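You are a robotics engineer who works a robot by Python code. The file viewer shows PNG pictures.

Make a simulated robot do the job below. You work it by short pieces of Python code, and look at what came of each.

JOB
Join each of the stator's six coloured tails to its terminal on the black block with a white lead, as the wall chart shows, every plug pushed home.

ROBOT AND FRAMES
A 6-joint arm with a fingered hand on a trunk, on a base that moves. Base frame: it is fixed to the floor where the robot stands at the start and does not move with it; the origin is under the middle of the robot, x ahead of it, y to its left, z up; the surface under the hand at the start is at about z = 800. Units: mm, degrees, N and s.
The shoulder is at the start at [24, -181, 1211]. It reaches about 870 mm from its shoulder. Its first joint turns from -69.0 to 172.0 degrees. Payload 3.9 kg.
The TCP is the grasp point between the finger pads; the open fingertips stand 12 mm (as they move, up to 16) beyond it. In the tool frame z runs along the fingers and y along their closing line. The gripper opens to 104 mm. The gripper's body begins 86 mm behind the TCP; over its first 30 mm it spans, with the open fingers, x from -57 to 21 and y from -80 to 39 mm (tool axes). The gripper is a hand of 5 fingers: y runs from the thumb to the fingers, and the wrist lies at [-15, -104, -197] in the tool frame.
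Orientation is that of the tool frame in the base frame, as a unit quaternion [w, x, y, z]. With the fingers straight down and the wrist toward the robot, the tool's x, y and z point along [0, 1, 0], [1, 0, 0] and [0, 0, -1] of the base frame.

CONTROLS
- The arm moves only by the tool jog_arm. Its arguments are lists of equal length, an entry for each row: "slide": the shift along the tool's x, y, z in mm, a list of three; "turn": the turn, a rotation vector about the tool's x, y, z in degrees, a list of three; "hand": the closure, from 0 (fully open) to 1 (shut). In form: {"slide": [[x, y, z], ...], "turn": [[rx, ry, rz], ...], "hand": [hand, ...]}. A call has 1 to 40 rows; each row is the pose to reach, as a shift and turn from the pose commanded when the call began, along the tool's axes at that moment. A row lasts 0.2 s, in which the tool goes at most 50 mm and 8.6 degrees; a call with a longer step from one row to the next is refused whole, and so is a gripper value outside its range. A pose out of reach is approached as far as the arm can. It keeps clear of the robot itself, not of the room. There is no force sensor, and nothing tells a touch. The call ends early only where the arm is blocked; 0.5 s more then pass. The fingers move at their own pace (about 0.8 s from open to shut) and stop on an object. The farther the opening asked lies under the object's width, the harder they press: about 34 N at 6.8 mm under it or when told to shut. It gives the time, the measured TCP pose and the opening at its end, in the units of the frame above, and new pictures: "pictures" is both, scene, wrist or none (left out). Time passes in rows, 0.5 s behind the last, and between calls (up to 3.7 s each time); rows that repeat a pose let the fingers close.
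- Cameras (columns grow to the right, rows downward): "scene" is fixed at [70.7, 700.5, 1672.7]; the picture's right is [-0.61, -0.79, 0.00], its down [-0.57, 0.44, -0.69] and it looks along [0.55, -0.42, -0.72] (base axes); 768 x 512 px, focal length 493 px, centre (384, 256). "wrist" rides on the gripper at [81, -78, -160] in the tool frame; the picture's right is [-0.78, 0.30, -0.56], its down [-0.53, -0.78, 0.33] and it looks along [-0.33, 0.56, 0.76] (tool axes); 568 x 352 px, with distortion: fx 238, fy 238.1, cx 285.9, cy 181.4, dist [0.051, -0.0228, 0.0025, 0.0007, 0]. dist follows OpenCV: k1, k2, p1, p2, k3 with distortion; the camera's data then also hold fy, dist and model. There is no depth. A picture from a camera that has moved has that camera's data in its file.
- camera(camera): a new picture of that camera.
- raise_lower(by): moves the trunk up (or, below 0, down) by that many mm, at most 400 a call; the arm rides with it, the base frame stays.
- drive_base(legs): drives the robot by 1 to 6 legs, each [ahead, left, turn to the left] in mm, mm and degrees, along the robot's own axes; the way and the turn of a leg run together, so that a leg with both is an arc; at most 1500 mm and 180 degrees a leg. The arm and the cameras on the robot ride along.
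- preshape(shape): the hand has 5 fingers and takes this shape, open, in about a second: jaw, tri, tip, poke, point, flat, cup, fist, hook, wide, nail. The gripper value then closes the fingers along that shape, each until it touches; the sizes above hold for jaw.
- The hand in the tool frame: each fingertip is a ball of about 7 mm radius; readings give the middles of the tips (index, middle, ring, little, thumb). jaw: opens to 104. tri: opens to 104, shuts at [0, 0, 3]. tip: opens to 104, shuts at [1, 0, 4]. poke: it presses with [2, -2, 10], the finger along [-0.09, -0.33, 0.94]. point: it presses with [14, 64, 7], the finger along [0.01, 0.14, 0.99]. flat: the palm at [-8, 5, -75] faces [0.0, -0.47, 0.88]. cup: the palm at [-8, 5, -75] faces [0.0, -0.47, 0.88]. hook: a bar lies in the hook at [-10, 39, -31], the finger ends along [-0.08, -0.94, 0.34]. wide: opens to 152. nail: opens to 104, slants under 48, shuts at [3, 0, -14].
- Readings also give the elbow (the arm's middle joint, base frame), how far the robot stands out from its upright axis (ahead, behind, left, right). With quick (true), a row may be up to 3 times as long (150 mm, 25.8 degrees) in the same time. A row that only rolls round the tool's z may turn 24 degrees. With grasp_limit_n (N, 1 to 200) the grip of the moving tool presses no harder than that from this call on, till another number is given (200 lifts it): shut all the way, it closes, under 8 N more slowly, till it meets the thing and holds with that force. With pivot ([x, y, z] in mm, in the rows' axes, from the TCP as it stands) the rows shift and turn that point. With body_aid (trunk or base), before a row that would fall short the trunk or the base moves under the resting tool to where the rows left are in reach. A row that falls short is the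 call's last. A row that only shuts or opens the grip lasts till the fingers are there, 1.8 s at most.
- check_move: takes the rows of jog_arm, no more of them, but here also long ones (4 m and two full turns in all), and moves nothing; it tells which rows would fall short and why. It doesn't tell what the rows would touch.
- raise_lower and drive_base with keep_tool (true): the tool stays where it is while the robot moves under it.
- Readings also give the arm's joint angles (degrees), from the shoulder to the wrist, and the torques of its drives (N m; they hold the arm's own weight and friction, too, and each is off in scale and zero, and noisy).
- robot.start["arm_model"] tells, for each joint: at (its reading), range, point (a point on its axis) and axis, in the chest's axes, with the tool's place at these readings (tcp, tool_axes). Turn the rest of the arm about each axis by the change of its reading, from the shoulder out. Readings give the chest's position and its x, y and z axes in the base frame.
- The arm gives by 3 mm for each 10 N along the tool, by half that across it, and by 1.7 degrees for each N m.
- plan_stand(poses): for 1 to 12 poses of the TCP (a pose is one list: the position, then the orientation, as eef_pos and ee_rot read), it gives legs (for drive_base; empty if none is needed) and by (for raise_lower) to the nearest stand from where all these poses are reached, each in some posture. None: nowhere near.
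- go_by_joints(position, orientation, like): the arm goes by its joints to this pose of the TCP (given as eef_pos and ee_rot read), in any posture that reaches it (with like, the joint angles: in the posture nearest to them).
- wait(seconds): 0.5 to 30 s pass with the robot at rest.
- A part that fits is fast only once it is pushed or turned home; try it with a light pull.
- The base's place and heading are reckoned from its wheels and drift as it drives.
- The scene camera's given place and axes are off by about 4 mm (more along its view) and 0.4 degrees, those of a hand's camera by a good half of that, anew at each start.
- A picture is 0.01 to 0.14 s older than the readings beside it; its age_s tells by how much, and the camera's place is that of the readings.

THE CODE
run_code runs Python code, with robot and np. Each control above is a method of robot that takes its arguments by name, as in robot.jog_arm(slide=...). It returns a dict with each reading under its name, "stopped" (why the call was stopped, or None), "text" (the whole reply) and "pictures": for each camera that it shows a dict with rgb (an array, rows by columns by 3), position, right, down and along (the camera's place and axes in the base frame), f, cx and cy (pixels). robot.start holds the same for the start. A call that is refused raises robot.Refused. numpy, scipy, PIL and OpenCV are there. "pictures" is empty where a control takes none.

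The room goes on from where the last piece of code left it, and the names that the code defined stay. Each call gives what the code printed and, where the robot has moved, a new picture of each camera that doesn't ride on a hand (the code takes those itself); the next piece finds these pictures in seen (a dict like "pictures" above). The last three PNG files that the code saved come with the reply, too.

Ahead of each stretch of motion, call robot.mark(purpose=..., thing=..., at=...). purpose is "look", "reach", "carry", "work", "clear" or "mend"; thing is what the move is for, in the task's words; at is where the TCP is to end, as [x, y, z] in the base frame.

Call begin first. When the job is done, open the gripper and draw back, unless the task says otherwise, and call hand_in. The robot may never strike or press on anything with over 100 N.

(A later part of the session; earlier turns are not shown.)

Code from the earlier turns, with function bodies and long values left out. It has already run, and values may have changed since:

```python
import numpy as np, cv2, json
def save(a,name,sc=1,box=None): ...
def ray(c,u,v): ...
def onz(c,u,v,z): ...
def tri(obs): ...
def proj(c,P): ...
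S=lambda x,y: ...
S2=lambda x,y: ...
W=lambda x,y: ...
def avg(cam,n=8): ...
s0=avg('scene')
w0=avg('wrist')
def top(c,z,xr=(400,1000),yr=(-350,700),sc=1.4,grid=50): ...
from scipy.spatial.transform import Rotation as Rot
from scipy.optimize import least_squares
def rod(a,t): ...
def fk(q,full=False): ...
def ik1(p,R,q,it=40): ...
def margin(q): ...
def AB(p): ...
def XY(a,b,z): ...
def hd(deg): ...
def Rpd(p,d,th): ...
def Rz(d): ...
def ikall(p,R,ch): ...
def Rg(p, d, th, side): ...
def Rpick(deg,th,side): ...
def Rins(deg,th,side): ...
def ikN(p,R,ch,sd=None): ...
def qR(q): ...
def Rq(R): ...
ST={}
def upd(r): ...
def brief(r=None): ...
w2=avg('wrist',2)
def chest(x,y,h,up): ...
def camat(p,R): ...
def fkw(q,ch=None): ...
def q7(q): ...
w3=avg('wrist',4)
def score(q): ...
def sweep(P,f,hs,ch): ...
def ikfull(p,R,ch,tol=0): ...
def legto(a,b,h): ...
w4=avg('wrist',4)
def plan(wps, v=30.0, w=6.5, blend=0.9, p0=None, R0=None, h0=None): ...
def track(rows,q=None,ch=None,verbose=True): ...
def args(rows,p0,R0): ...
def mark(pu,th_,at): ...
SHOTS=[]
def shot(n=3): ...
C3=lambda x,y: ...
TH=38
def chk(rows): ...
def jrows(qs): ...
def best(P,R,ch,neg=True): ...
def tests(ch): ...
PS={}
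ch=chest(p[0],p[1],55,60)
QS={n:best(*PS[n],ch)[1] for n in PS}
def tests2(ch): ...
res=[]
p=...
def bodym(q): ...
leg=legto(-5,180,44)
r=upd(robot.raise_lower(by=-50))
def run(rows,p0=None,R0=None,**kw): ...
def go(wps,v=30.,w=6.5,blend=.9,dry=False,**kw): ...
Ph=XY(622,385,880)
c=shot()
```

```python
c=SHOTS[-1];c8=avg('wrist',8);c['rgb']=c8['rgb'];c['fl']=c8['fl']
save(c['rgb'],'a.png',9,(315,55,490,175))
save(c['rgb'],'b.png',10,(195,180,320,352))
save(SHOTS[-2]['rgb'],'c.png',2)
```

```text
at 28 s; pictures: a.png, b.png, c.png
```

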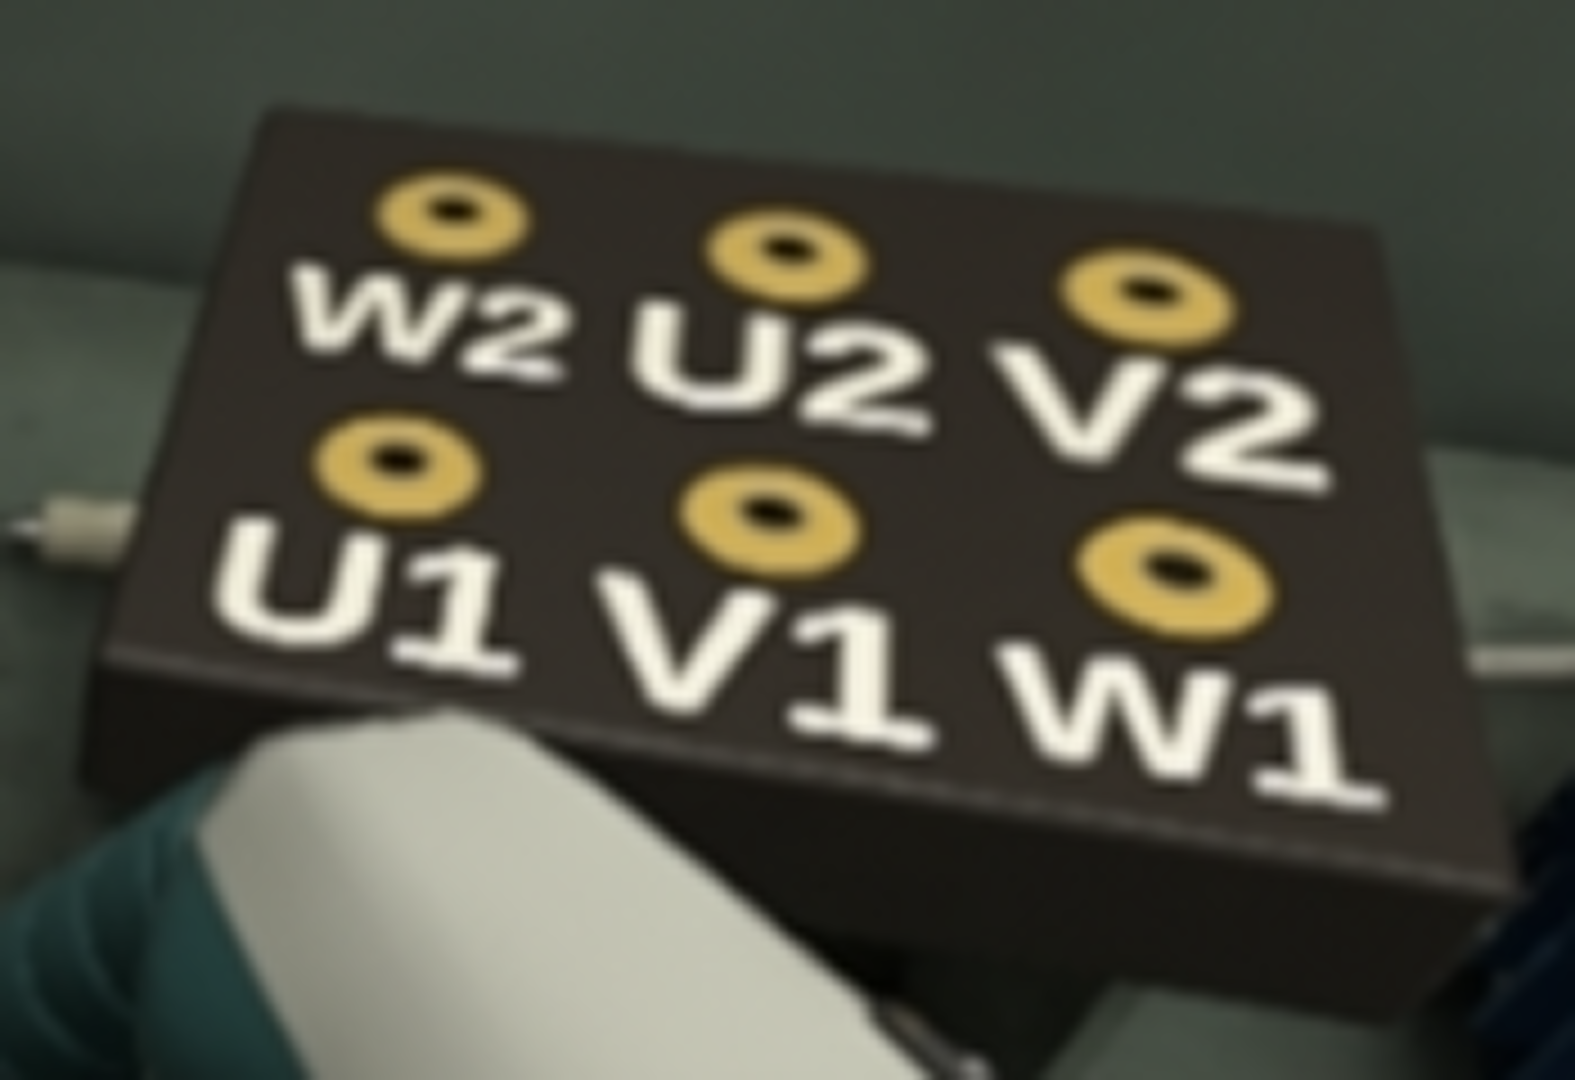

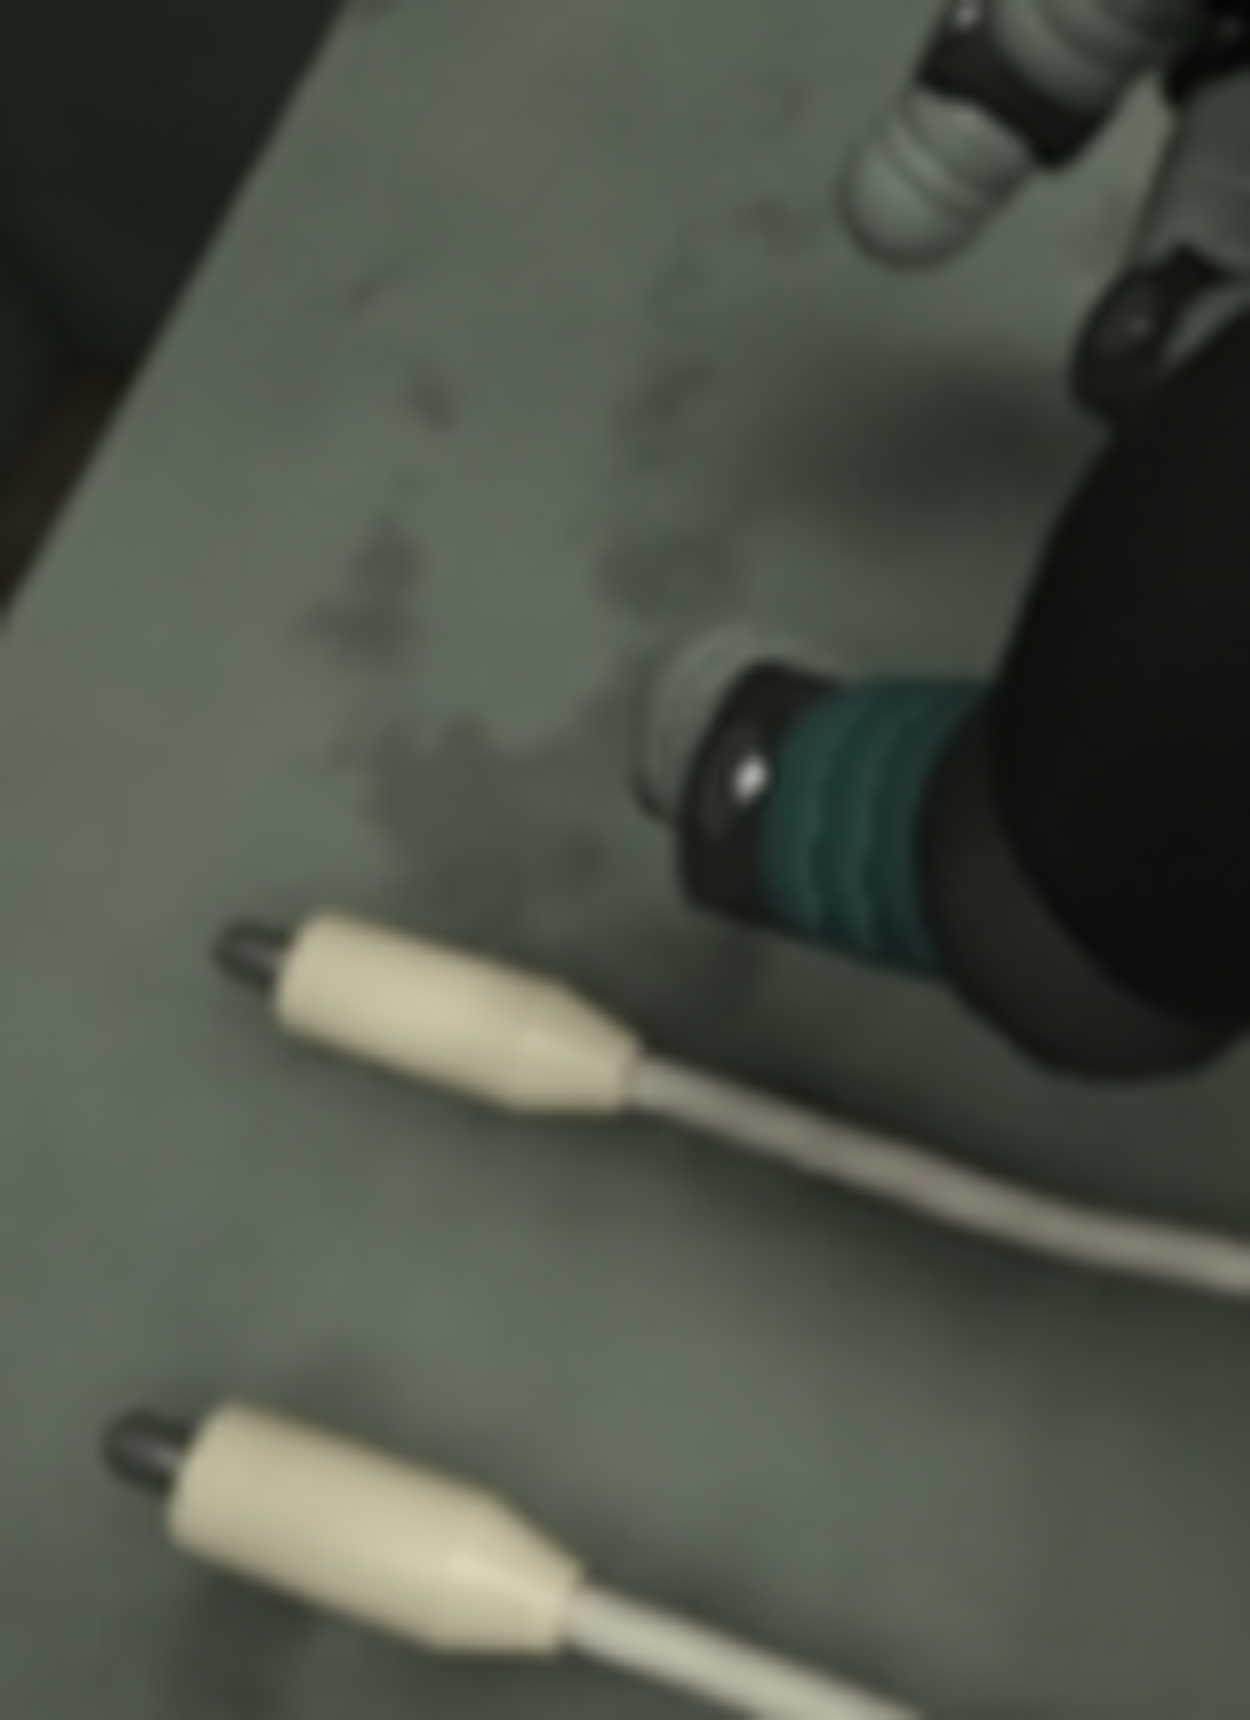

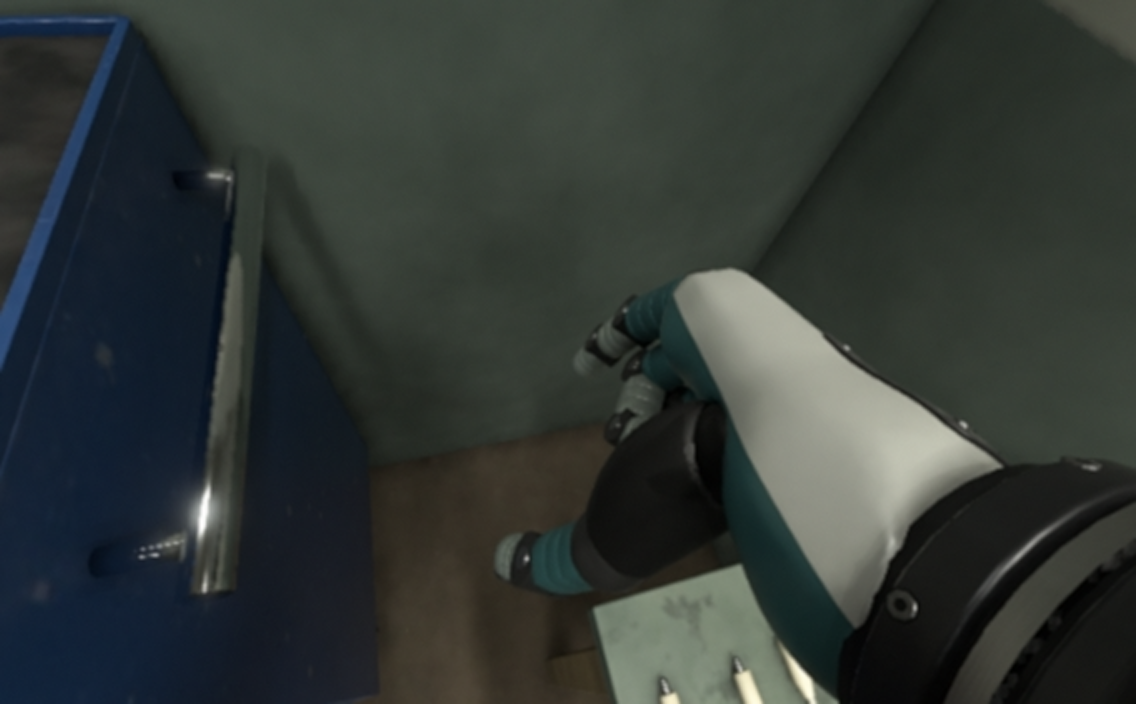

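```python
from scipy.ndimage import map_coordinates, gaussian_filter
from scipy.optimize import minimize
def FL(c): return c['fl'] if 'fl' in c else c['rgb'].astype(np.float32)
def hole(c,u,v,rad=2.5,search=2):
    g=FL(c).max(2) ;K=8;n=int(rad+search+4)
    x0,y0=int(round(u))-n,int(round(v))-n
    yy,xx=np.mgrid[0:2*n*K,0:2*n*K]/K;P=map_coordinates(g,[yy+y0,xx+x0],order=3,mode='nearest')
    X,Y=xx+x0,yy+y0;m=np.hypot(X-u,Y-v)<search
    i=np.argmin(np.where(m,P,1e9));lo=P.flat[i];cu,cv=X.flat[i],Y.flat[i]
    from scipy.ndimage import label
    hi=np.percentile(P[np.hypot(X-cu,Y-cv)<rad+1],85)
    for f in(.55,.45,.35,.25,.15):
        th_=lo+f*(hi-lo);L,_=label(P<th_);M=L==L.flat[i]
        if np.hypot(X-cu,Y-cv)[M].max()<rad+1.5:break
    w_=(th_-P)*M;return np.array([(w_*X).sum(),(w_*Y).sum()])/w_.sum()
PR,PL,PT_,PRT=6.,25.,35.,3.3
def perp(u):
    a=np.cross(u,[.3,.5,.8]);a/=np.linalg.norm(a);return a,np.cross(u,a)
AN=np.linspace(0,2*np.pi,32,endpoint=False)
def plughull(c,F,u,dims=None):
    R_,L_,T_,RT_=dims or (PR,PL,PT_,PRT);a,b=perp(u);cir=np.cos(AN)[:,None]*a+np.sin(AN)[:,None]*b
    P=np.vstack([F+R_*cir,F-u*L_+R_*cir,F-u*T_+RT_*cir]);uv=proj(c,P).astype(np.float32)
    return cv2.convexHull(uv)[:,0]
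def edgepts(H,n=80):
    H=np.vstack([H,H[:1]]);d=np.r_[0,np.cumsum(np.linalg.norm(np.diff(H,axis=0),axis=1))];t=np.linspace(0,d[-1],n,endpoint=False)
    f=lambda t:np.stack([np.interp(t%d[-1],d,H[:,0]),np.interp(t%d[-1],d,H[:,1])],1)
    p=f(t);tg=f(t+.4)-f(t-.4);nn=np.stack([tg[:,1],-tg[:,0]],1);nn/=np.linalg.norm(nn,axis=1)[:,None]
    nn*=np.sign(((p-p.mean(0))*nn).sum(1))[:,None];return p,nn
def cream(c):
    if 'cr' not in c:
        f=FL(c);c['cr']=(f[...,0]*1.5-f[...,2]*.5)
    return c['cr']
def plugscore(c,F,u,dims=None,d=.8,valid=None):
    p,nn=edgepts(plughull(c,F,u,dims));g=cream(c)
    s_=lambda q:map_coordinates(g,[q[:,1],q[:,0]],order=1,mode='nearest')
    e=s_(p-d*nn)-s_(p+d*nn)
    if valid is not None:e=e*map_coordinates(valid,[p[:,1],p[:,0]],order=1,mode='nearest')
    return e.mean()
def plugfit(c,F,yaw,span=6,valid=None):
    # plug lying level: F face centre (z kept), yaw of pin direction in bench frame
    F=np.array(F,float);f=lambda x,d=.8:-plugscore(c,F+[x[0],x[1],0]-12*hd(yaw)+12*hd(yaw+x[2]),hd(yaw+x[2]),d=d,valid=valid)
    g=np.arange(-span,span+.1,2.);x0=min(([i,j,0] for i in g for j in g),key=lambda x:f(x,1.8))
    for d in(1.5,.8):x0=minimize(f,x0,args=(d,),method='Nelder-Mead',options=dict(initial_simplex=np.array(x0)+np.vstack([np.zeros(3),np.diag([1,1,3.])]),xatol=.02,fatol=.01)).x
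    return F+[x0[0],x0[1],0]-12*hd(yaw)+12*hd(yaw+x0[2]),yaw+x0[2],-f(x0)
def crop(c,box,sc,lines=(),dots=(),gam=1):
    im=cv2.resize(c['rgb'][box[1]:box[3],box[0]:box[2]],None,fx=sc,fy=sc,interpolation=cv2.INTER_CUBIC)
    if gam!=1:im=(255*(im/255.)**gam).astype(np.uint8)
    T=lambda p:np.round(((np.array(p)-box[:2]+.5)*sc-.5)*16).astype(np.int32)
    for L in lines:cv2.polylines(im,[T(L)],True,(255,0,0),1,cv2.LINE_AA,4)
    for d in dots:cv2.circle(im,tuple(int(x) for x in T(d)),40,(0,255,255),-1,cv2.LINE_AA,4)
    return im
c=SHOTS[2]
Ls=[]
for n,(u,v) in[('L3',(224.5,276.8)),('L2',(215,327))]:
    F,yaw,sc=plugfit(c,onz(c,u,v,806),90);print(n,AB(F),yaw,sc)
    def f(x):return -plugscore(c,F+[x[0],x[1],0],hd(yaw+x[2]),dims=tuple(x[3:]))
    x=minimize(f,[0,0,0,6,25,35,3.3],method='Powell').x;print(np.round(x,2).tolist(),-f(x));Ls.append(plughull(c,F+[x[0],x[1],0],hd(yaw+x[2]),tuple(x[3:])))
save(crop(c,(195,255,280,352),10,Ls,proj(c,[np.array(c['tips'][i])@c['R'].T+c['p'] for i in(0,4)])),'a.png')
```

```text
L3 [587.9 435.7 806. ] 90.0169197498555 57.038414
[-0.05, -0.06, 0.03, 5.45, 26.23, 34.4, 3.09] 63.068665
L2 [547.  425.4 806. ] 89.41699400150668 54.330822
[-0.25, -0.17, 0.47, 5.49, 25.97, 34.84, 2.79] 60.130505
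at 28 s; pictures: a.png
```

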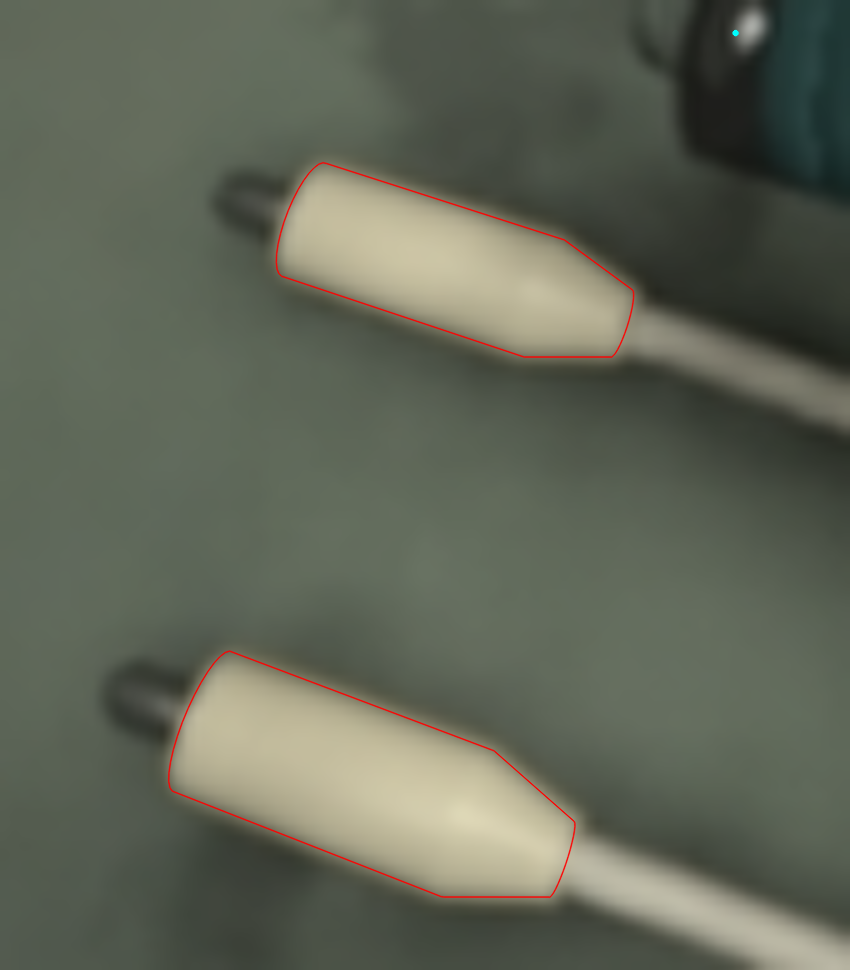

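```python
PR,PL,PT_,PRT=5.5,26.,35.,3.0
LM={'W2':XY(821.6,339.3,900),'U2':XY(821.4,299.4,900),'V2':XY(821.3,259.4,900),'U1':XY(769.5,339.6,900),'V1':XY(769.7,299.3,900),'W1':XY(769.4,258.8,900),
'red':np.array([789.2,319.3,988.5]),'green':np.array([800.3,264.5,989.6]),'yellow':np.array([758.9,225.7,990.3]),'pink':np.array([705.9,241.4,989.3]),'blue':np.array([692.4,296.,989.9]),'purple':np.array([734.4,335.,988.8])}
SOCK=['W2','U2','V2','U1','V1','W1'];TAIL=['red','green','yellow','pink','blue','purple']
OBS=[]
s0['st']='scene';w0['st']=0;w2['st']=1;w3['st']=1;w4['st']=2;SHOTS[0]['st']=2;SHOTS[1]['st']=3;SHOTS[2]['st']=3
def add(c,n,uv,sg=.3):OBS.append((c,n,np.array(uv,float),sg))
dots={}
def addh(c,n,uv,rad=2.5,sg=.3):
    h=hole(c,*uv,rad=rad);add(c,n,h,sg);print(n,np.round(h,2).tolist(),np.round(h-uv,1))
for n,xy in [('W2',(250,637)),('U2',(325,579)),('V2',(397,523)),('U1',(337,703)),('V1',(412,641)),('W1',(485,582)),('red',(556,184)),('green',(648,119)),('yellow',(774,131)),('pink',(818,212)),('blue',(729,281)),('purple',(595,268))]:addh(s0,n,S(*xy),1.8,.25)
W6=lambda x,y:((x+.5)/6-.5,70+(y+.5)/6-.5)
for n,xy in[('V2',(141,158)),('W1',(20,301)),('red',(729,149)),('green',(945,244)),('yellow',(990,414)),('pink',(816,514)),('blue',(563,427)),('purple',(521,228))]:addh(w0,n,W6(*xy))
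for n,xy in[('W2',(360,433)),('U2',(387,449)),('V2',(415,464)),('U1',(334,470)),('V1',(364,485)),('W1',(393,502)),('purple',(500,511)),('blue',(503,561))]:addh(w2,n,W(*xy),1.8,.4)
W25=lambda x,y:((x+.5)/2.5-.5,(y+.5)/2.5-.5)
for n,xy in[('U1',(712,494)),('V1',(732,543)),('W2',(772,477)),('purple',(925,722)),('blue',(871,830))]:addh(w3,n,W25(*xy))
W9=lambda x,y:(315+(x+.5)/9-.5,55+(y+.5)/9-.5)
for n,xy in[('W2',(453,210)),('U2',(787,249)),('V2',(1149,290)),('U1',(398,460)),('V1',(771,513)),('W1',(1177,570))]:addh(SHOTS[2],n,W9(*xy),3.5)
PLG={'L4':(XY(627.7,399.1,806),90),'L3':(XY(589.2,432.2,806),90),'L2':(XY(548.3,421.4,806),90),'L1':(XY(492.6,423.6,806),90)}
for n,xy in[('R4',(671,335)),('R3',(712,407)),('R2',(779,429)),('R1',(869,483)),('R5',(823,66))]:PLG[n]=(onz(s0,*S2(*xy),806),-90)
PLG['L5']=(onz(s0,*S2(403,478),806),90);PLG['L6']=(XY(868,392,806),90)
for n in PLG:
    F,yaw,sc=plugfit(s0,*PLG[n],span=4);PLG[n]=(F,yaw);M=F-16*hd(yaw);LM[n]=M;add(s0,n,proj(s0,M)[0],.3);print(n,AB(F),round(yaw,1),round(sc))
def addp(c,n,span=10,sg=.4):
    F,yaw,sc=plugfit(c,*PLG[n],span=span);M=F-16*hd(yaw);add(c,n,proj(c,M)[0],sg);print(c['st'],n,AB(F),round(yaw,1),round(sc))
for c,ns in[(w0,['R1','R2','R3','R4','L5']),(w2,['L4','L3','L2','L5']),(w3,['L1','L2','L3','L4']),(SHOTS[0],['L4','L3']),(SHOTS[2],['L3','L2'])]:
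    for n in ns:addp(c,n)
```

```text
W2 [259.49, 296.77] [-0.1 -0.2]
U2 [274.48, 285.07] [-0.1 -0.3]
V2 [288.95, 273.75] [-0.1 -0.4]
U1 [277.08, 309.95] [ 0.1 -0.3]
V1 [292.07, 297.64] [ 0.1 -0.2]
W1 [306.32, 285.84] [-0.3 -0.2]
red [320.6, 206.07] [-0.2 -0.3]
green [338.89, 193.08] [-0.3 -0.3]
yellow [364.37, 195.79] [-0. -0.]
pink [373.16, 211.93] [-0.  -0.1]
blue [355.22, 226.1] [-0.2  0.3]
purple [328.04, 222.9] [-0.6 -0.3]
V2 [22.81, 95.83] [-0.3 -0.1]
W1 [3.1, 119.73] [ 0.2 -0. ]
red [121.02, 94.18] [-0.1 -0.2]
green [157.16, 110.29] [0.1 0. ]
yellow [164.6, 138.57] [ 0. -0.]
pink [135.56, 155.21] [-0. -0.]
blue [93.27, 140.59] [-0.1 -0.2]
purple [86.39, 107.44] [-0.  -0.1]
W2 [179.62, 216.1] [-0.1 -0.2]
U2 [193.73, 224.13] [ 0.5 -0.1]
V2 [207.1, 231.9] [-0.2  0.1]
U1 [166.84, 234.38] [ 0.1 -0.4]
V1 [181.92, 242.41] [0.2 0.2]
W1 [196.27, 250.2] [ 0.  -0.5]
purple [249.73, 254.94] [-0.  -0.3]
blue [250.91, 280.6] [-0.3  0.3]
U1 [284.44, 197.27] [-0.1 -0. ]
V1 [292.55, 216.8] [ 0.  -0.1]
W2 [309.11, 190.18] [ 0.6 -0.3]
purple [369.7, 288.88] [-0.   0.4]
blue [348.37, 331.56] [ 0.3 -0.1]
W2 [364.98, 77.89] [ 0.1 -0. ]
U2 [402.2, 82.23] [0.2 0. ]
V2 [442.36, 86.91] [0.1 0.1]
U1 [358.83, 105.64] [ 0. -0.]
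V1 [400.28, 111.5] [ 0.1 -0.1]
W1 [445.5, 117.92] [0.2 0. ]
L4 [628.2 398.2 806. ] 91.3 104
L3 [590.5 431.3 806. ] 89.8 104
L2 [549.1 420.6 806. ] 90.0 102
L1 [493.6 422.1 806. ] 89.9 102
R4 [644.5 -79.2 806. ] -87.2 119
R3 [592.4 -46.4 806. ] -90.1 125
R2 [552.2 -56.6 806. ] -89.7 123
R1 [491.2 -54.5 806. ] -90.0 116
R5 [ 713.  -365.8  806. ] -90.0 113
L5 [697.4 108.6 806. ] 90.1 129
L6 [866.4 393.5 806. ] 96.6 77
0 R1 [487.7 -49.8 806. ] -90.6 72
0 R2 [548.5 -51.7 806. ] -89.8 80
0 R3 [588.2 -40.9 806. ] -90.7 82
0 R4 [640.  -72.9 806. ] -88.4 80
0 L5 [693.  116.7 806. ] 89.5 93
1 L4 [625.3 405.  806. ] 92.3 68
1 L3 [588.2 437.4 806. ] 90.3 68
1 L2 [547.  426.6 806. ] 90.8 69
1 L5 [694.5 117.7 806. ] 90.4 92
1 L1 [486.6 431.3 806. ] 90.4 75
1 L2 [541.8 429.3 806. ] 90.1 78
1 L3 [582.7 440.2 806. ] 90.5 76
1 L4 [620.  407.5 806. ] 92.5 75
2 L4 [617.9 406.2 806. ] 91.9 61
2 L3 [581. 439. 806.] 89.5 62
3 L3 [587.9 435.8 806. ] 90.0 63
3 L2 [546.6 425.4 806. ] 90.1 60
at 28 s; pictures: none, as the robot has not moved
```

```python
CAL={'he':np.zeros(6),'sc':np.zeros(6),'st':{}};CURST=3
def rv(x): return Rot.from_rotvec(np.radians(x)).as_matrix()
def fix(c,cal=None,dp=None):
    cal=cal or CAL;M=Rot.from_matrix(np.stack([c['right'],c['down'],c['along']],1)).as_matrix();p=np.array(c['position'],float)
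    x=cal['he'] if 'dist' in c else cal['sc']
    p=p+M@x[:3];M=M@rv(x[3:])
    st=c.get('st',CURST)
    if 'dist' in c and st in cal['st']:
        d=cal['st'][st];Rr=Rz(d[2]);o=np.array([0,150.,0]);p=Rr@(p-o)+o+[d[0],d[1],0];M=Rr@M
    if dp is not None:p=p+dp[:3];M=rv(dp[3:])@M
    o=dict(c);o.update(position=p,right=M[:,0],down=M[:,1],along=M[:,2]);return o
def BA(verbose=True):
    names=sorted({o[1] for o in OBS});cams=[]
    for o in OBS:
        if not any(o[0] is k for k in cams):cams.append(o[0])
    sts=sorted({k.get('st',CURST) for k in cams if 'dist' in k}-{CURST})
    grp=[[o for o in OBS if o[0] is k] for k in cams];nn=len(names);ns=len(sts)
    def un(x):
        cal={'he':x[:6],'sc':x[6:12],'st':{s_:x[12+3*i:15+3*i] for i,s_ in enumerate(sts)}};k=12+3*ns
        return cal,dict(zip(names,x[k:k+3*nn].reshape(-1,3))),x[k+3*nn:].reshape(-1,6)
    def res(x,det=False):
        cal,L,dp=un(x);r=[];D=[]
        for k,g,d in zip(cams,grp,dp):
            e=proj(fix(k,cal,d),[L[o[1]] for o in g])-np.array([o[2] for o in g]);D.append(e);r.append((e/np.array([o[3] for o in g])[:,None]).ravel())
        if det:return D
        r+=[x[:3]/1.5,x[3:6]/.2,x[6:9]/8,x[9:12]/.6,(x[12:12+3*ns].reshape(-1,3)/[6,6,.6]).ravel(),(dp/[.3,.3,.3,.07,.07,.07]).ravel()]
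        for G,sg in((SOCK,.05),(TAIL,.1),([n for n in names if n in PLG],.3)):
            z=np.array([L[n][2] for n in G]);r.append((z-z.mean())/sg)
        S_=np.array([L[n] for n in SOCK]);r+=[(S_[0]+S_[2]-2*S_[1])/.05,(S_[3]+S_[5]-2*S_[4])/.05,(S_[0]-S_[3]-S_[2]+S_[5])/.05,[(S_[0]-S_[2])@(S_[1]-S_[4])/80/.05]]
        T_=np.array([L[n] for n in TAIL]);m=T_.mean(0);v=np.mean([Rz(60*i)@(T_[i]-m) for i in range(6)],0);r.append(np.array([T_[i]-m-Rz(-60*i)@v for i in range(6)]).ravel()/.3)
        return np.concatenate(r)
    x0=np.r_[CAL['he'],CAL['sc'],np.ravel([CAL['st'].get(s_,np.zeros(3)) for s_ in sts]),np.ravel([LM[n] for n in names]),np.zeros(6*len(cams))]
    sol=least_squares(res,x0,loss='soft_l1',f_scale=2,x_scale='jac',max_nfev=30);cal,L,dp=un(sol.x);CAL.update(cal);LM.update(L)
    for k,d in zip(cams,dp):k['dp']=d
    if verbose:
        sd=np.sqrt(np.diag(np.linalg.inv(sol.jac.T@sol.jac)));_,Ls,_=un(sd)
        print('he',np.round(cal['he'],2).tolist(),np.round(sd[:6],2).tolist(),'sc',np.round(cal['sc'],2).tolist(),{k:np.round(v,2).tolist() for k,v in cal['st'].items()})
        for k,g,e,d in zip(cams,grp,res(sol.x,True),dp):print(' cam',k.get('st'),k.get('id'),'rms',round(float(np.sqrt((e**2).mean())),2),'worst',g[int(np.argmax((e**2).sum(1)))][1],round(float(np.abs(e).max()),2),np.round(d,2).tolist())
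        for n in names:print('  ',n,AB(L[n]),Ls[n])
BA()
```

```text
he [0.93, 1.03, -1.05, -0.36, -0.04, -0.11] [1.17, 1.44, 1.26, 0.13, 0.14, 0.15] sc [-2.05, 2.54, 1.09, -0.14, 0.26, 0.02] {0: [2.07, 2.17, -0.13], 1: [2.23, 0.16, -0.07], 2: [4.11, 0.95, -0.12]}
 cam scene None rms 0.09 worst L5 0.35 [0.0, 0.0, -0.0, -0.0, 0.0, -0.0]
 cam 0 None rms 0.14 worst L5 0.59 [0.01, 0.01, -0.0, -0.0, -0.0, -0.0]
 cam 1 None rms 0.07 worst L5 0.17 [-0.06, 0.0, -0.02, 0.0, 0.05, -0.01]
 cam 1 None rms 0.07 worst L2 0.16 [0.07, 0.0, 0.04, 0.0, -0.02, -0.0]
 cam 3 2 rms 0.04 worst L2 0.08 [-0.02, -0.01, -0.02, -0.01, 0.0, 0.01]
 cam 2 0 rms 0.04 worst L4 0.06 [0.01, 0.0, 0.0, 0.0, -0.0, 0.0]
   L1 [488.8 408.7 807.2] [1.4 1.3 2. ]
   L2 [543.9 407.1 807.2] [1.3 1.2 2. ]
   L3 [584.9 417.6 807.2] [1.3 1.2 2. ]
   L4 [622.5 384.8 807.2] [1.3 1.3 2. ]
   L5 [689.8  98.1 807.3] [1.6 1.8 2. ]
   L6 [860.  379.6 807.2] [2.  1.7 2. ]
   R1 [484.9 -34.  807.2] [2.1 2.  2. ]
   R2 [545.4 -36.1 807.2] [2. 2. 2.]
   R3 [585.4 -25.7 807.2] [2. 2. 2.]
   R4 [636.2 -58.  807.2] [2.  2.2 2. ]
   R5 [ 703.9 -342.9  807.2] [3.1 3.5 2. ]
   U1 [762.9 342.6 899.3] [1.4 1.4 1.7]
   U2 [815.  302.7 899.3] [1.4 1.5 1.7]
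   V1 [763.  302.6 899.3] [1.4 1.5 1.7]
   V2 [815.  262.7 899.3] [1.5 1.6 1.7]
   W1 [763.1 262.6 899.3] [1.4 1.5 1.7]
   W2 [814.9 342.6 899.3] [1.5 1.5 1.7]
   blue [742.1 131.2 983.9] [1.6 1.7 1.8]
   green [840.7  74.3 983.9] [1.8 2.1 1.8]
   pink [742.1  74.3 983.9] [1.7 1.9 1.8]
   purple [791.5 159.7 983.9] [1.6 1.8 1.8]
   red [840.7 131.2 983.9] [1.7 1.9 1.8]
   yellow [791.4  45.9 983.9] [1.8 2.  1.8]
at 28 s; pictures: none, as the robot has not moved
```

```python
GT=np.array([.8,-.6,3.8])   # middle between the two tips, tool frame
ZT=807.8
def tipsW():
    return np.array(ST['r']['fingertips'])@ST['R'].T+ST['p']
Rg_=Rpick(91.5,TH,1);G=LM['L4'].copy();G[2]=ZT
Pg=G-Rg_@GT
go([(Pg+[0,0,22],Rg_,.75,20),(Pg,None,None,7)])
print([AB(t) for t in tipsW()])
c=shot();cf=fix(c)
save(crop(c,(220,170,350,280),10,[plughull(cf,LM['L4']+16*hd(91.5),hd(91.5))],proj(cf,tipsW()[[0,4]])),'a.png')
```

```text
rows 9 err 0 maxstep 3.0 margin [ 81.5  33.1  55.  155.5  61.9 114. ] min|q6| 41.0 minq4 77.0 end [ 15.7  10.1  76.9   8.5 -41.   53.9]
t 30.4 stopped None pos [522.5, 515.4, 813.7] AB [625.7 383.6 813.7] gap 24.5 tips [-0.3, 19.4, 4.3] [0.3, -20.1, 3.1] 
  q [15.5, 10.4, 0.0, 77.9, 8.9, -41.6, 53.7] tq [8.88, 4.45, 0.5, 5.8, -0.73, 0.72, -0.12] chest [-58.3, 150.8, 1281.5]
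  miss [2.1 2.2 3.4] [ 0.2 -0.   0.3]
[array([645. , 386.6, 810.2]), array([622.3, 347.1, 844.7]), array([620.1, 329.5, 841.4]), array([619.9, 316.2, 839.6]), array([605.6, 385.1, 811.4])]
at 30 s; pictures: scene, a.png
```

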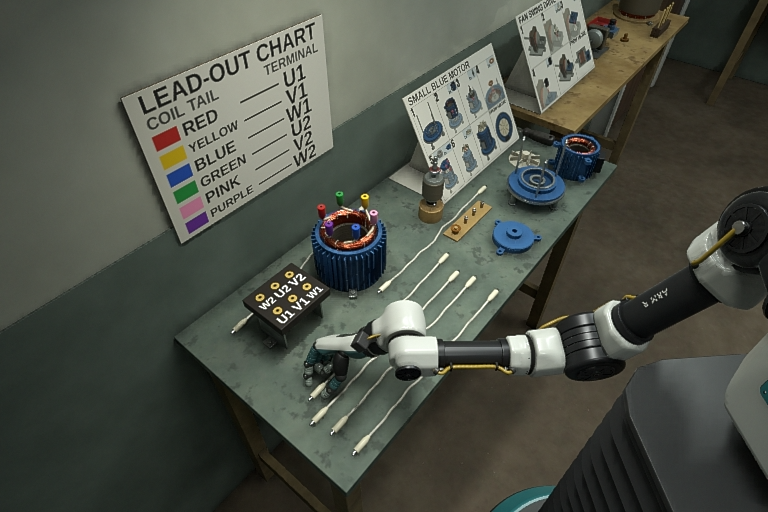

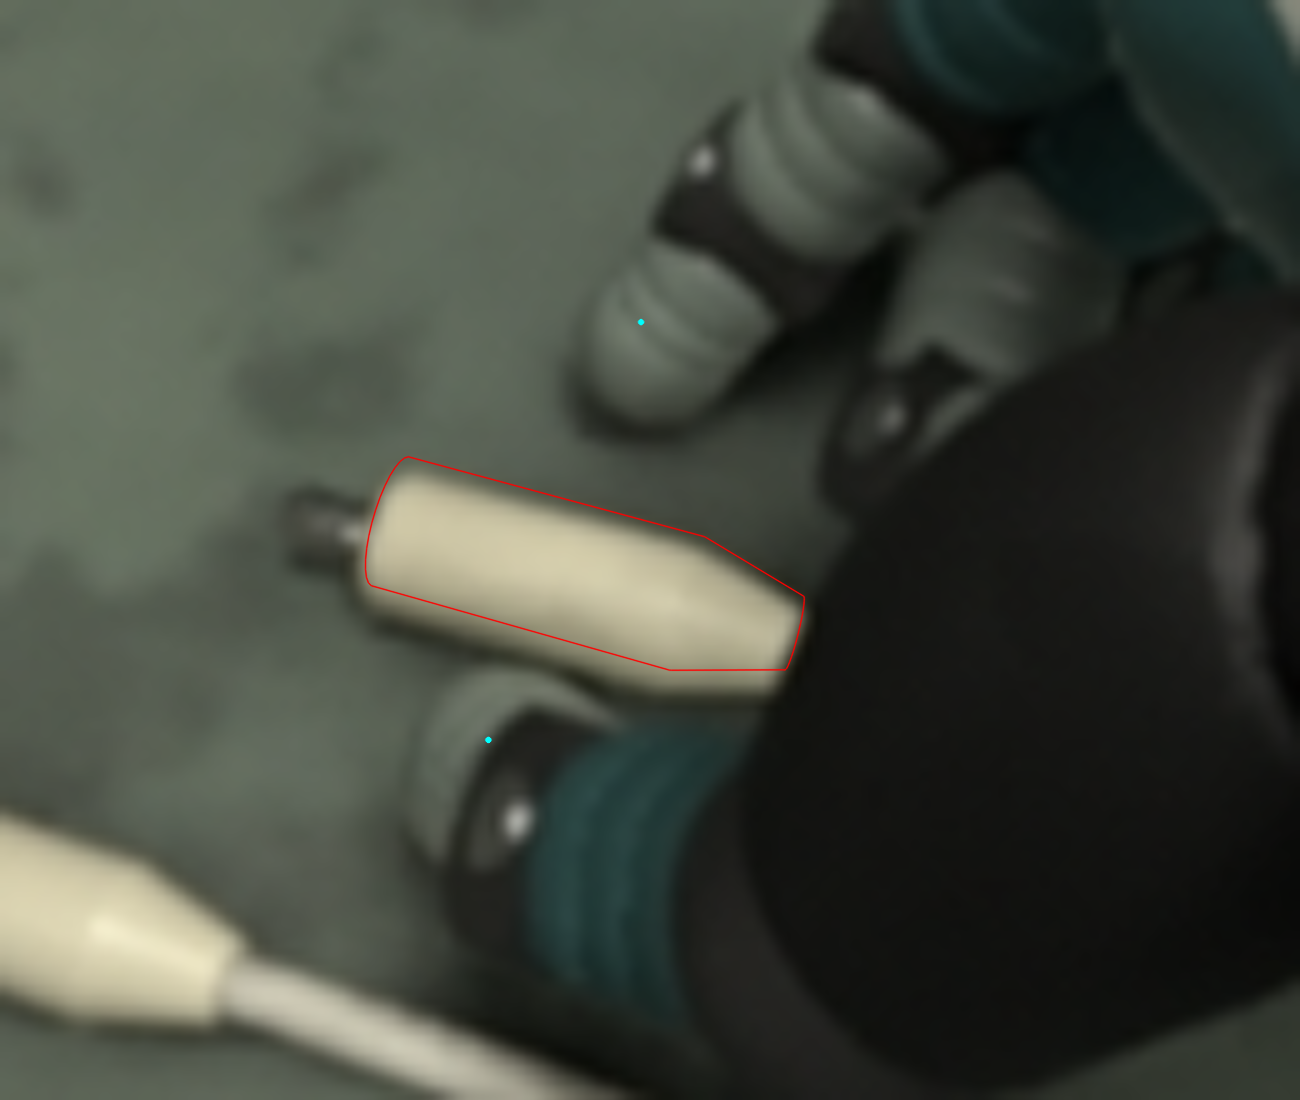

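```python
c=SHOTS[3]
for n in('L4','L3'):
    F,yaw,sc=plugfit(c,*PLG[n],span=10);M=F-16*hd(yaw);add(c,n,proj(c,M)[0],.3);print(n,AB(F),yaw,sc)
cf=fix(c);print(proj(cf,[LM[n] for n in SOCK]))
ims=[]
for k in SHOTS[1:4]:
    kf=fix(k);T=np.array(k['tips'])@k['R'].T+k['p']
    ims.append(crop(k,(250,160,320,230),7,[],proj(kf,T[[0]]),.7))
save(np.hstack(ims),'a.png');save(c['rgb'],'b.png',2.5)
BA()
```

```text
L4 [623.5 402.7 806. ] 91.5180985361256 69.14492
L3 [586.3 435.3 806. ] 90.13598145802344 65.83342
[[387.9   8.2]
 [436.7  11.6]
 [490.   15.6]
 [381.2  34.2]
 [437.4  39.2]
 [499.7  45.1]]
he [0.94, 0.95, -0.95, -0.4, -0.04, -0.07] [1.17, 1.43, 1.25, 0.13, 0.14, 0.15] sc [-1.35, 2.44, 0.1, -0.17, 0.26, 0.04] {0: [1.51, 1.38, -0.1], 1: [1.89, -0.16, -0.06], 2: [3.75, 0.86, -0.1]}
 cam scene None rms 0.09 worst L5 0.35 [-0.0, 0.0, -0.0, -0.0, 0.0, -0.0]
 cam 0 None rms 0.14 worst L5 0.61 [0.0, 0.0, 0.01, -0.0, -0.0, -0.0]
 cam 1 None rms 0.07 worst L5 0.16 [-0.05, 0.01, -0.01, 0.01, 0.04, 0.0]
 cam 1 None rms 0.08 worst L1 0.16 [0.05, -0.01, 0.03, 0.0, -0.02, -0.01]
 cam 3 2 rms 0.07 worst L3 0.17 [-0.2, -0.1, -0.11, -0.03, 0.05, 0.01]
 cam 2 0 rms 0.04 worst L3 0.05 [0.01, 0.0, -0.0, 0.0, -0.0, 0.0]
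 cam None 3 rms 0.08 worst L3 0.1 [0.18, 0.09, 0.09, 0.02, -0.03, -0.01]
   L1 [488.2 408.8 806.3] [1.3 1.3 1.9]
   L2 [543.4 407.2 806.3] [1.2 1.2 1.9]
   L3 [584.4 417.6 806.2] [1.2 1.2 1.9]
   L4 [621.9 384.9 806.3] [1.2 1.2 1.9]
   L5 [689.3  97.8 806.4] [1.6 1.8 1.9]
   L6 [860.  379.6 806.3] [2.  1.7 1.9]
   R1 [484.1 -34.4 806.3] [2.  1.9 1.9]
   R2 [544.7 -36.5 806.2] [1.9 2.  1.9]
   R3 [584.7 -26.2 806.3] [1.9 2.  1.9]
   R4 [635.6 -58.5 806.3] [2.  2.1 1.9]
   R5 [ 703.2 -343.6  806.3] [3.  3.4 1.9]
   U1 [762.7 342.4 898.7] [1.3 1.4 1.7]
   U2 [814.7 302.5 898.7] [1.4 1.5 1.7]
   V1 [762.7 302.4 898.7] [1.3 1.4 1.7]
   V2 [814.7 262.5 898.7] [1.4 1.6 1.7]
   W1 [762.8 262.4 898.7] [1.4 1.5 1.7]
   W2 [814.6 342.5 898.7] [1.4 1.5 1.7]
   blue [741.7 130.8 983.4] [1.6 1.7 1.8]
   green [840.3  73.9 983.4] [1.8 2.  1.8]
   pink [741.7  73.9 983.4] [1.7 1.8 1.8]
   purple [791.1 159.4 983.4] [1.6 1.7 1.8]
   red [840.4 130.8 983.4] [1.7 1.9 1.8]
   yellow [790.9  45.4 983.4] [1.8 2.  1.8]
at 30 s; pictures: a.png, b.png
```

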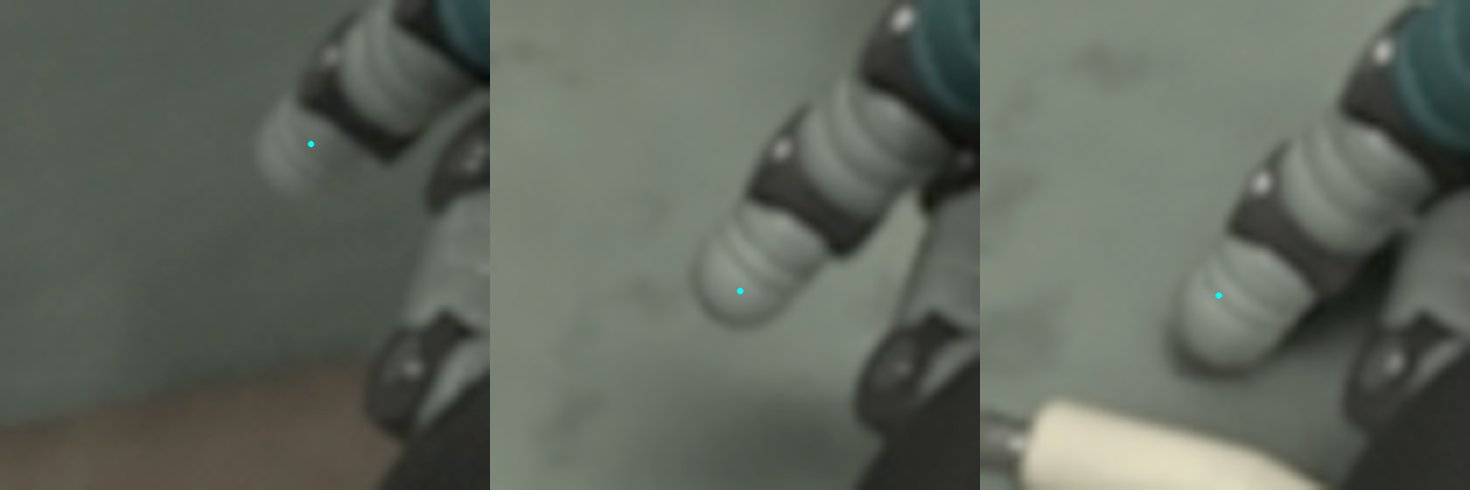

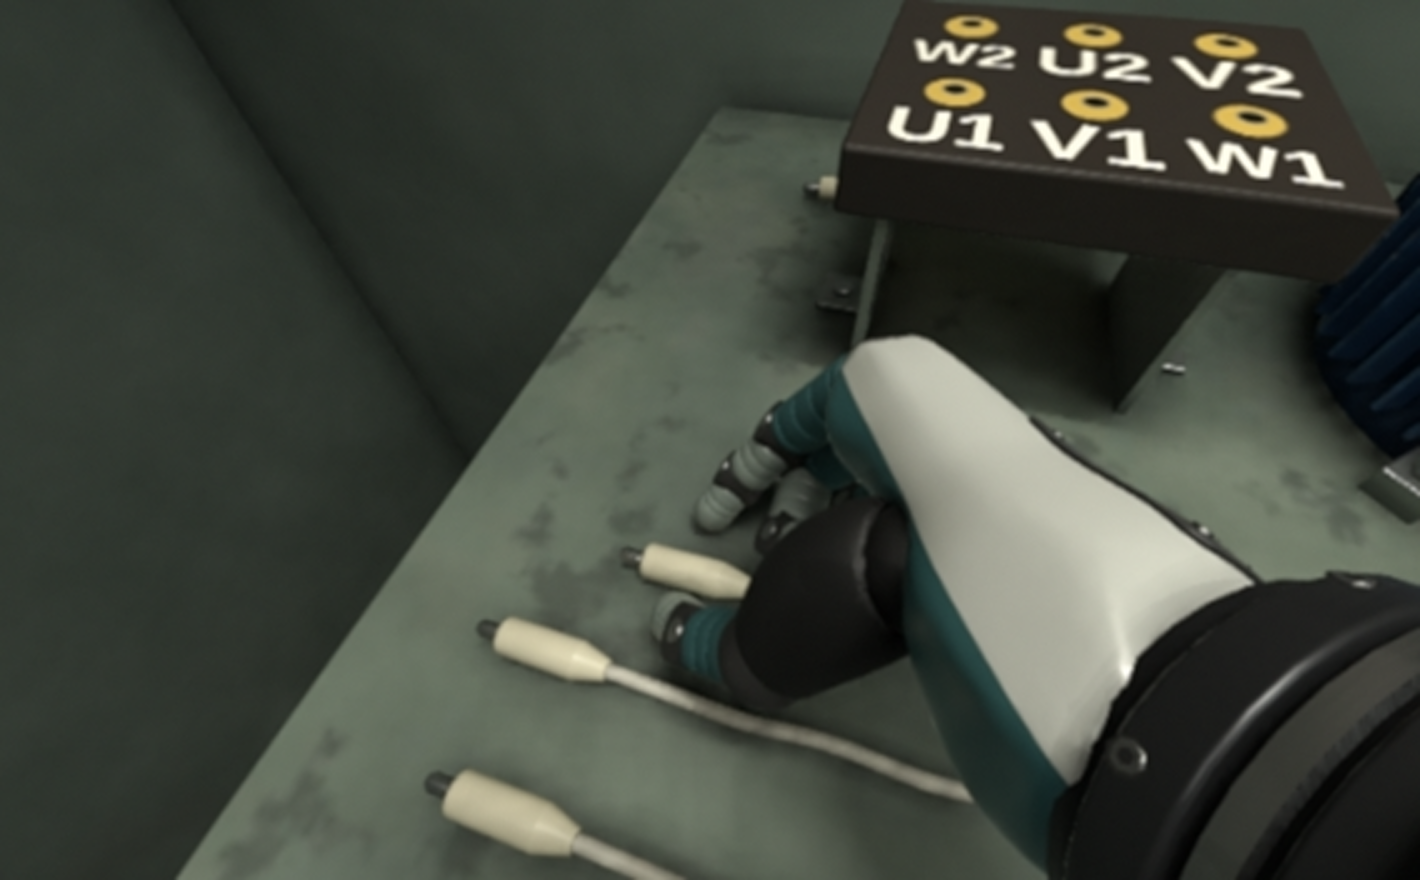

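```python
c=SHOTS[3];cf=fix(c)
for n in SOCK:addh(c,n,proj(cf,LM[n])[0]+[0,.7],3.8)
BA()
ST['cp']=Pg+[-.4,2.3,.4];ST['cR']=Rg_
def go(wps,v=30.,w=6.5,blend=.9,dry=False,check=True,**kw):
    p0,R0=ST['cp'],ST['cR']
    rows=plan(wps,v,w,blend,p0=p0,R0=R0);Q,ok=track(rows)
    rr=rows if len(rows)<=40 else rows[1::2]+rows[-1:]
    short=False
    if check or dry:
        tx=robot.check_move(**args(rr,p0,R0))['text'];short='would fall short:' in tx
        if short or dry:print(tx)
    if dry:return rows,Q
    if short or not ok:raise RuntimeError('path not ok')
    return run(rows,p0,R0,**kw)
def raw(rows,**kw):
    return run([(np.array(p,float),ST['cR'] if R is None else R,h) for p,R,h in rows],ST['cp'],ST['cR'],**kw)
p1=ST['cp']+XY(-1.5,0,1.5)
raw([(p1,None,.8),(p1,None,.85),(p1,None,.9),(p1,None,1.),(p1,None,1.)])
c=shot();save(crop(c,(220,170,350,280),10),'a.png')
```

```text
W2 [388.3, 8.95] [ 0.5 -0.5]
U2 [437.2, 12.47] [ 0.6 -0.4]
V2 [490.43, 16.65] [ 0.6 -0.2]
U1 [381.62, 35.19] [ 0.6 -0.4]
V1 [437.85, 40.41] [ 0.6 -0.3]
W1 [500.37, 46.56] [ 0.8 -0. ]
he [0.73, 0.79, -1.03, -0.44, 0.01, -0.08] [1.13, 1.39, 1.23, 0.11, 0.13, 0.14] sc [-1.63, 2.35, 0.46, -0.18, 0.29, 0.06] {0: [1.16, 1.85, -0.12], 1: [1.45, 0.25, -0.09], 2: [3.68, 0.81, -0.08]}
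 cam scene None rms 0.09 worst L5 0.34 [-0.0, 0.0, -0.0, -0.0, 0.0, -0.0]
 cam 0 None rms 0.15 worst L5 0.63 [0.0, 0.0, 0.01, 0.0, -0.01, -0.0]
 cam 1 None rms 0.07 worst L5 0.19 [-0.04, 0.02, -0.03, 0.01, 0.04, 0.0]
 cam 1 None rms 0.08 worst L1 0.17 [0.05, -0.02, 0.04, 0.0, -0.01, -0.01]
 cam 3 2 rms 0.08 worst L3 0.17 [-0.22, -0.18, -0.07, -0.03, 0.05, -0.01]
 cam 2 0 rms 0.05 worst L3 0.07 [0.01, 0.0, -0.0, 0.0, -0.0, 0.0]
 cam None 3 rms 0.07 worst W1 0.12 [0.2, 0.17, 0.05, 0.0, -0.03, 0.02]
   L1 [488.1 408.7 806.7] [1.3 1.3 1.8]
   L2 [543.3 407.1 806.7] [1.2 1.2 1.8]
   L3 [584.3 417.5 806.7] [1.2 1.2 1.8]
   L4 [621.7 384.9 806.7] [1.2 1.2 1.8]
   L5 [688.9  97.8 806.8] [1.5 1.8 1.8]
   L6 [859.6 379.3 806.7] [1.9 1.7 1.8]
   R1 [483.7 -34.2 806.7] [1.9 1.9 1.8]
   R2 [544.3 -36.3 806.7] [1.9 1.9 1.8]
   R3 [584.3 -25.9 806.7] [1.8 1.9 1.8]
   R4 [635.1 -58.3 806.7] [1.9 2.1 1.8]
   R5 [ 702.5 -343.2  806.7] [2.9 3.4 1.8]
   U1 [762.3 342.2 899.1] [1.3 1.3 1.6]
   U2 [814.3 302.3 899.1] [1.3 1.5 1.6]
   V1 [762.4 302.3 899.1] [1.3 1.4 1.6]
   V2 [814.3 262.4 899. ] [1.4 1.5 1.6]
   W1 [762.4 262.3 899.1] [1.3 1.5 1.6]
   W2 [814.3 342.3 899.1] [1.3 1.4 1.6]
   blue [741.2 130.9 983.8] [1.5 1.7 1.7]
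   green [839.7  74.  983.8] [1.7 2.  1.7]
   pink [741.1  74.1 983.8] [1.6 1.8 1.7]
   purple [790.6 159.4 983.8] [1.5 1.7 1.7]
   red [839.8 130.9 983.8] [1.6 1.8 1.7]
   yellow [790.4  45.6 983.8] [1.7 1.9 1.7]
t 31.8 stopped None pos [520.1, 513.2, 815.7] AB [622.9 382.  815.7] gap 12.2 tips [1.9, 5.4, 0.6] [1.1, -4.5, -1.0] 
  q [15.3, 10.3, 0.0, 78.6, 8.7, -41.9, 54.0] tq [8.42, 5.28, 0.59, 5.45, -0.75, 0.32, -0.17] chest [-58.4, 151.0, 1281.5]
  miss [ 1.6 -1.9  3.5] [ 0.3 -0.   0.1]
at 32 s; pictures: scene, a.png
```

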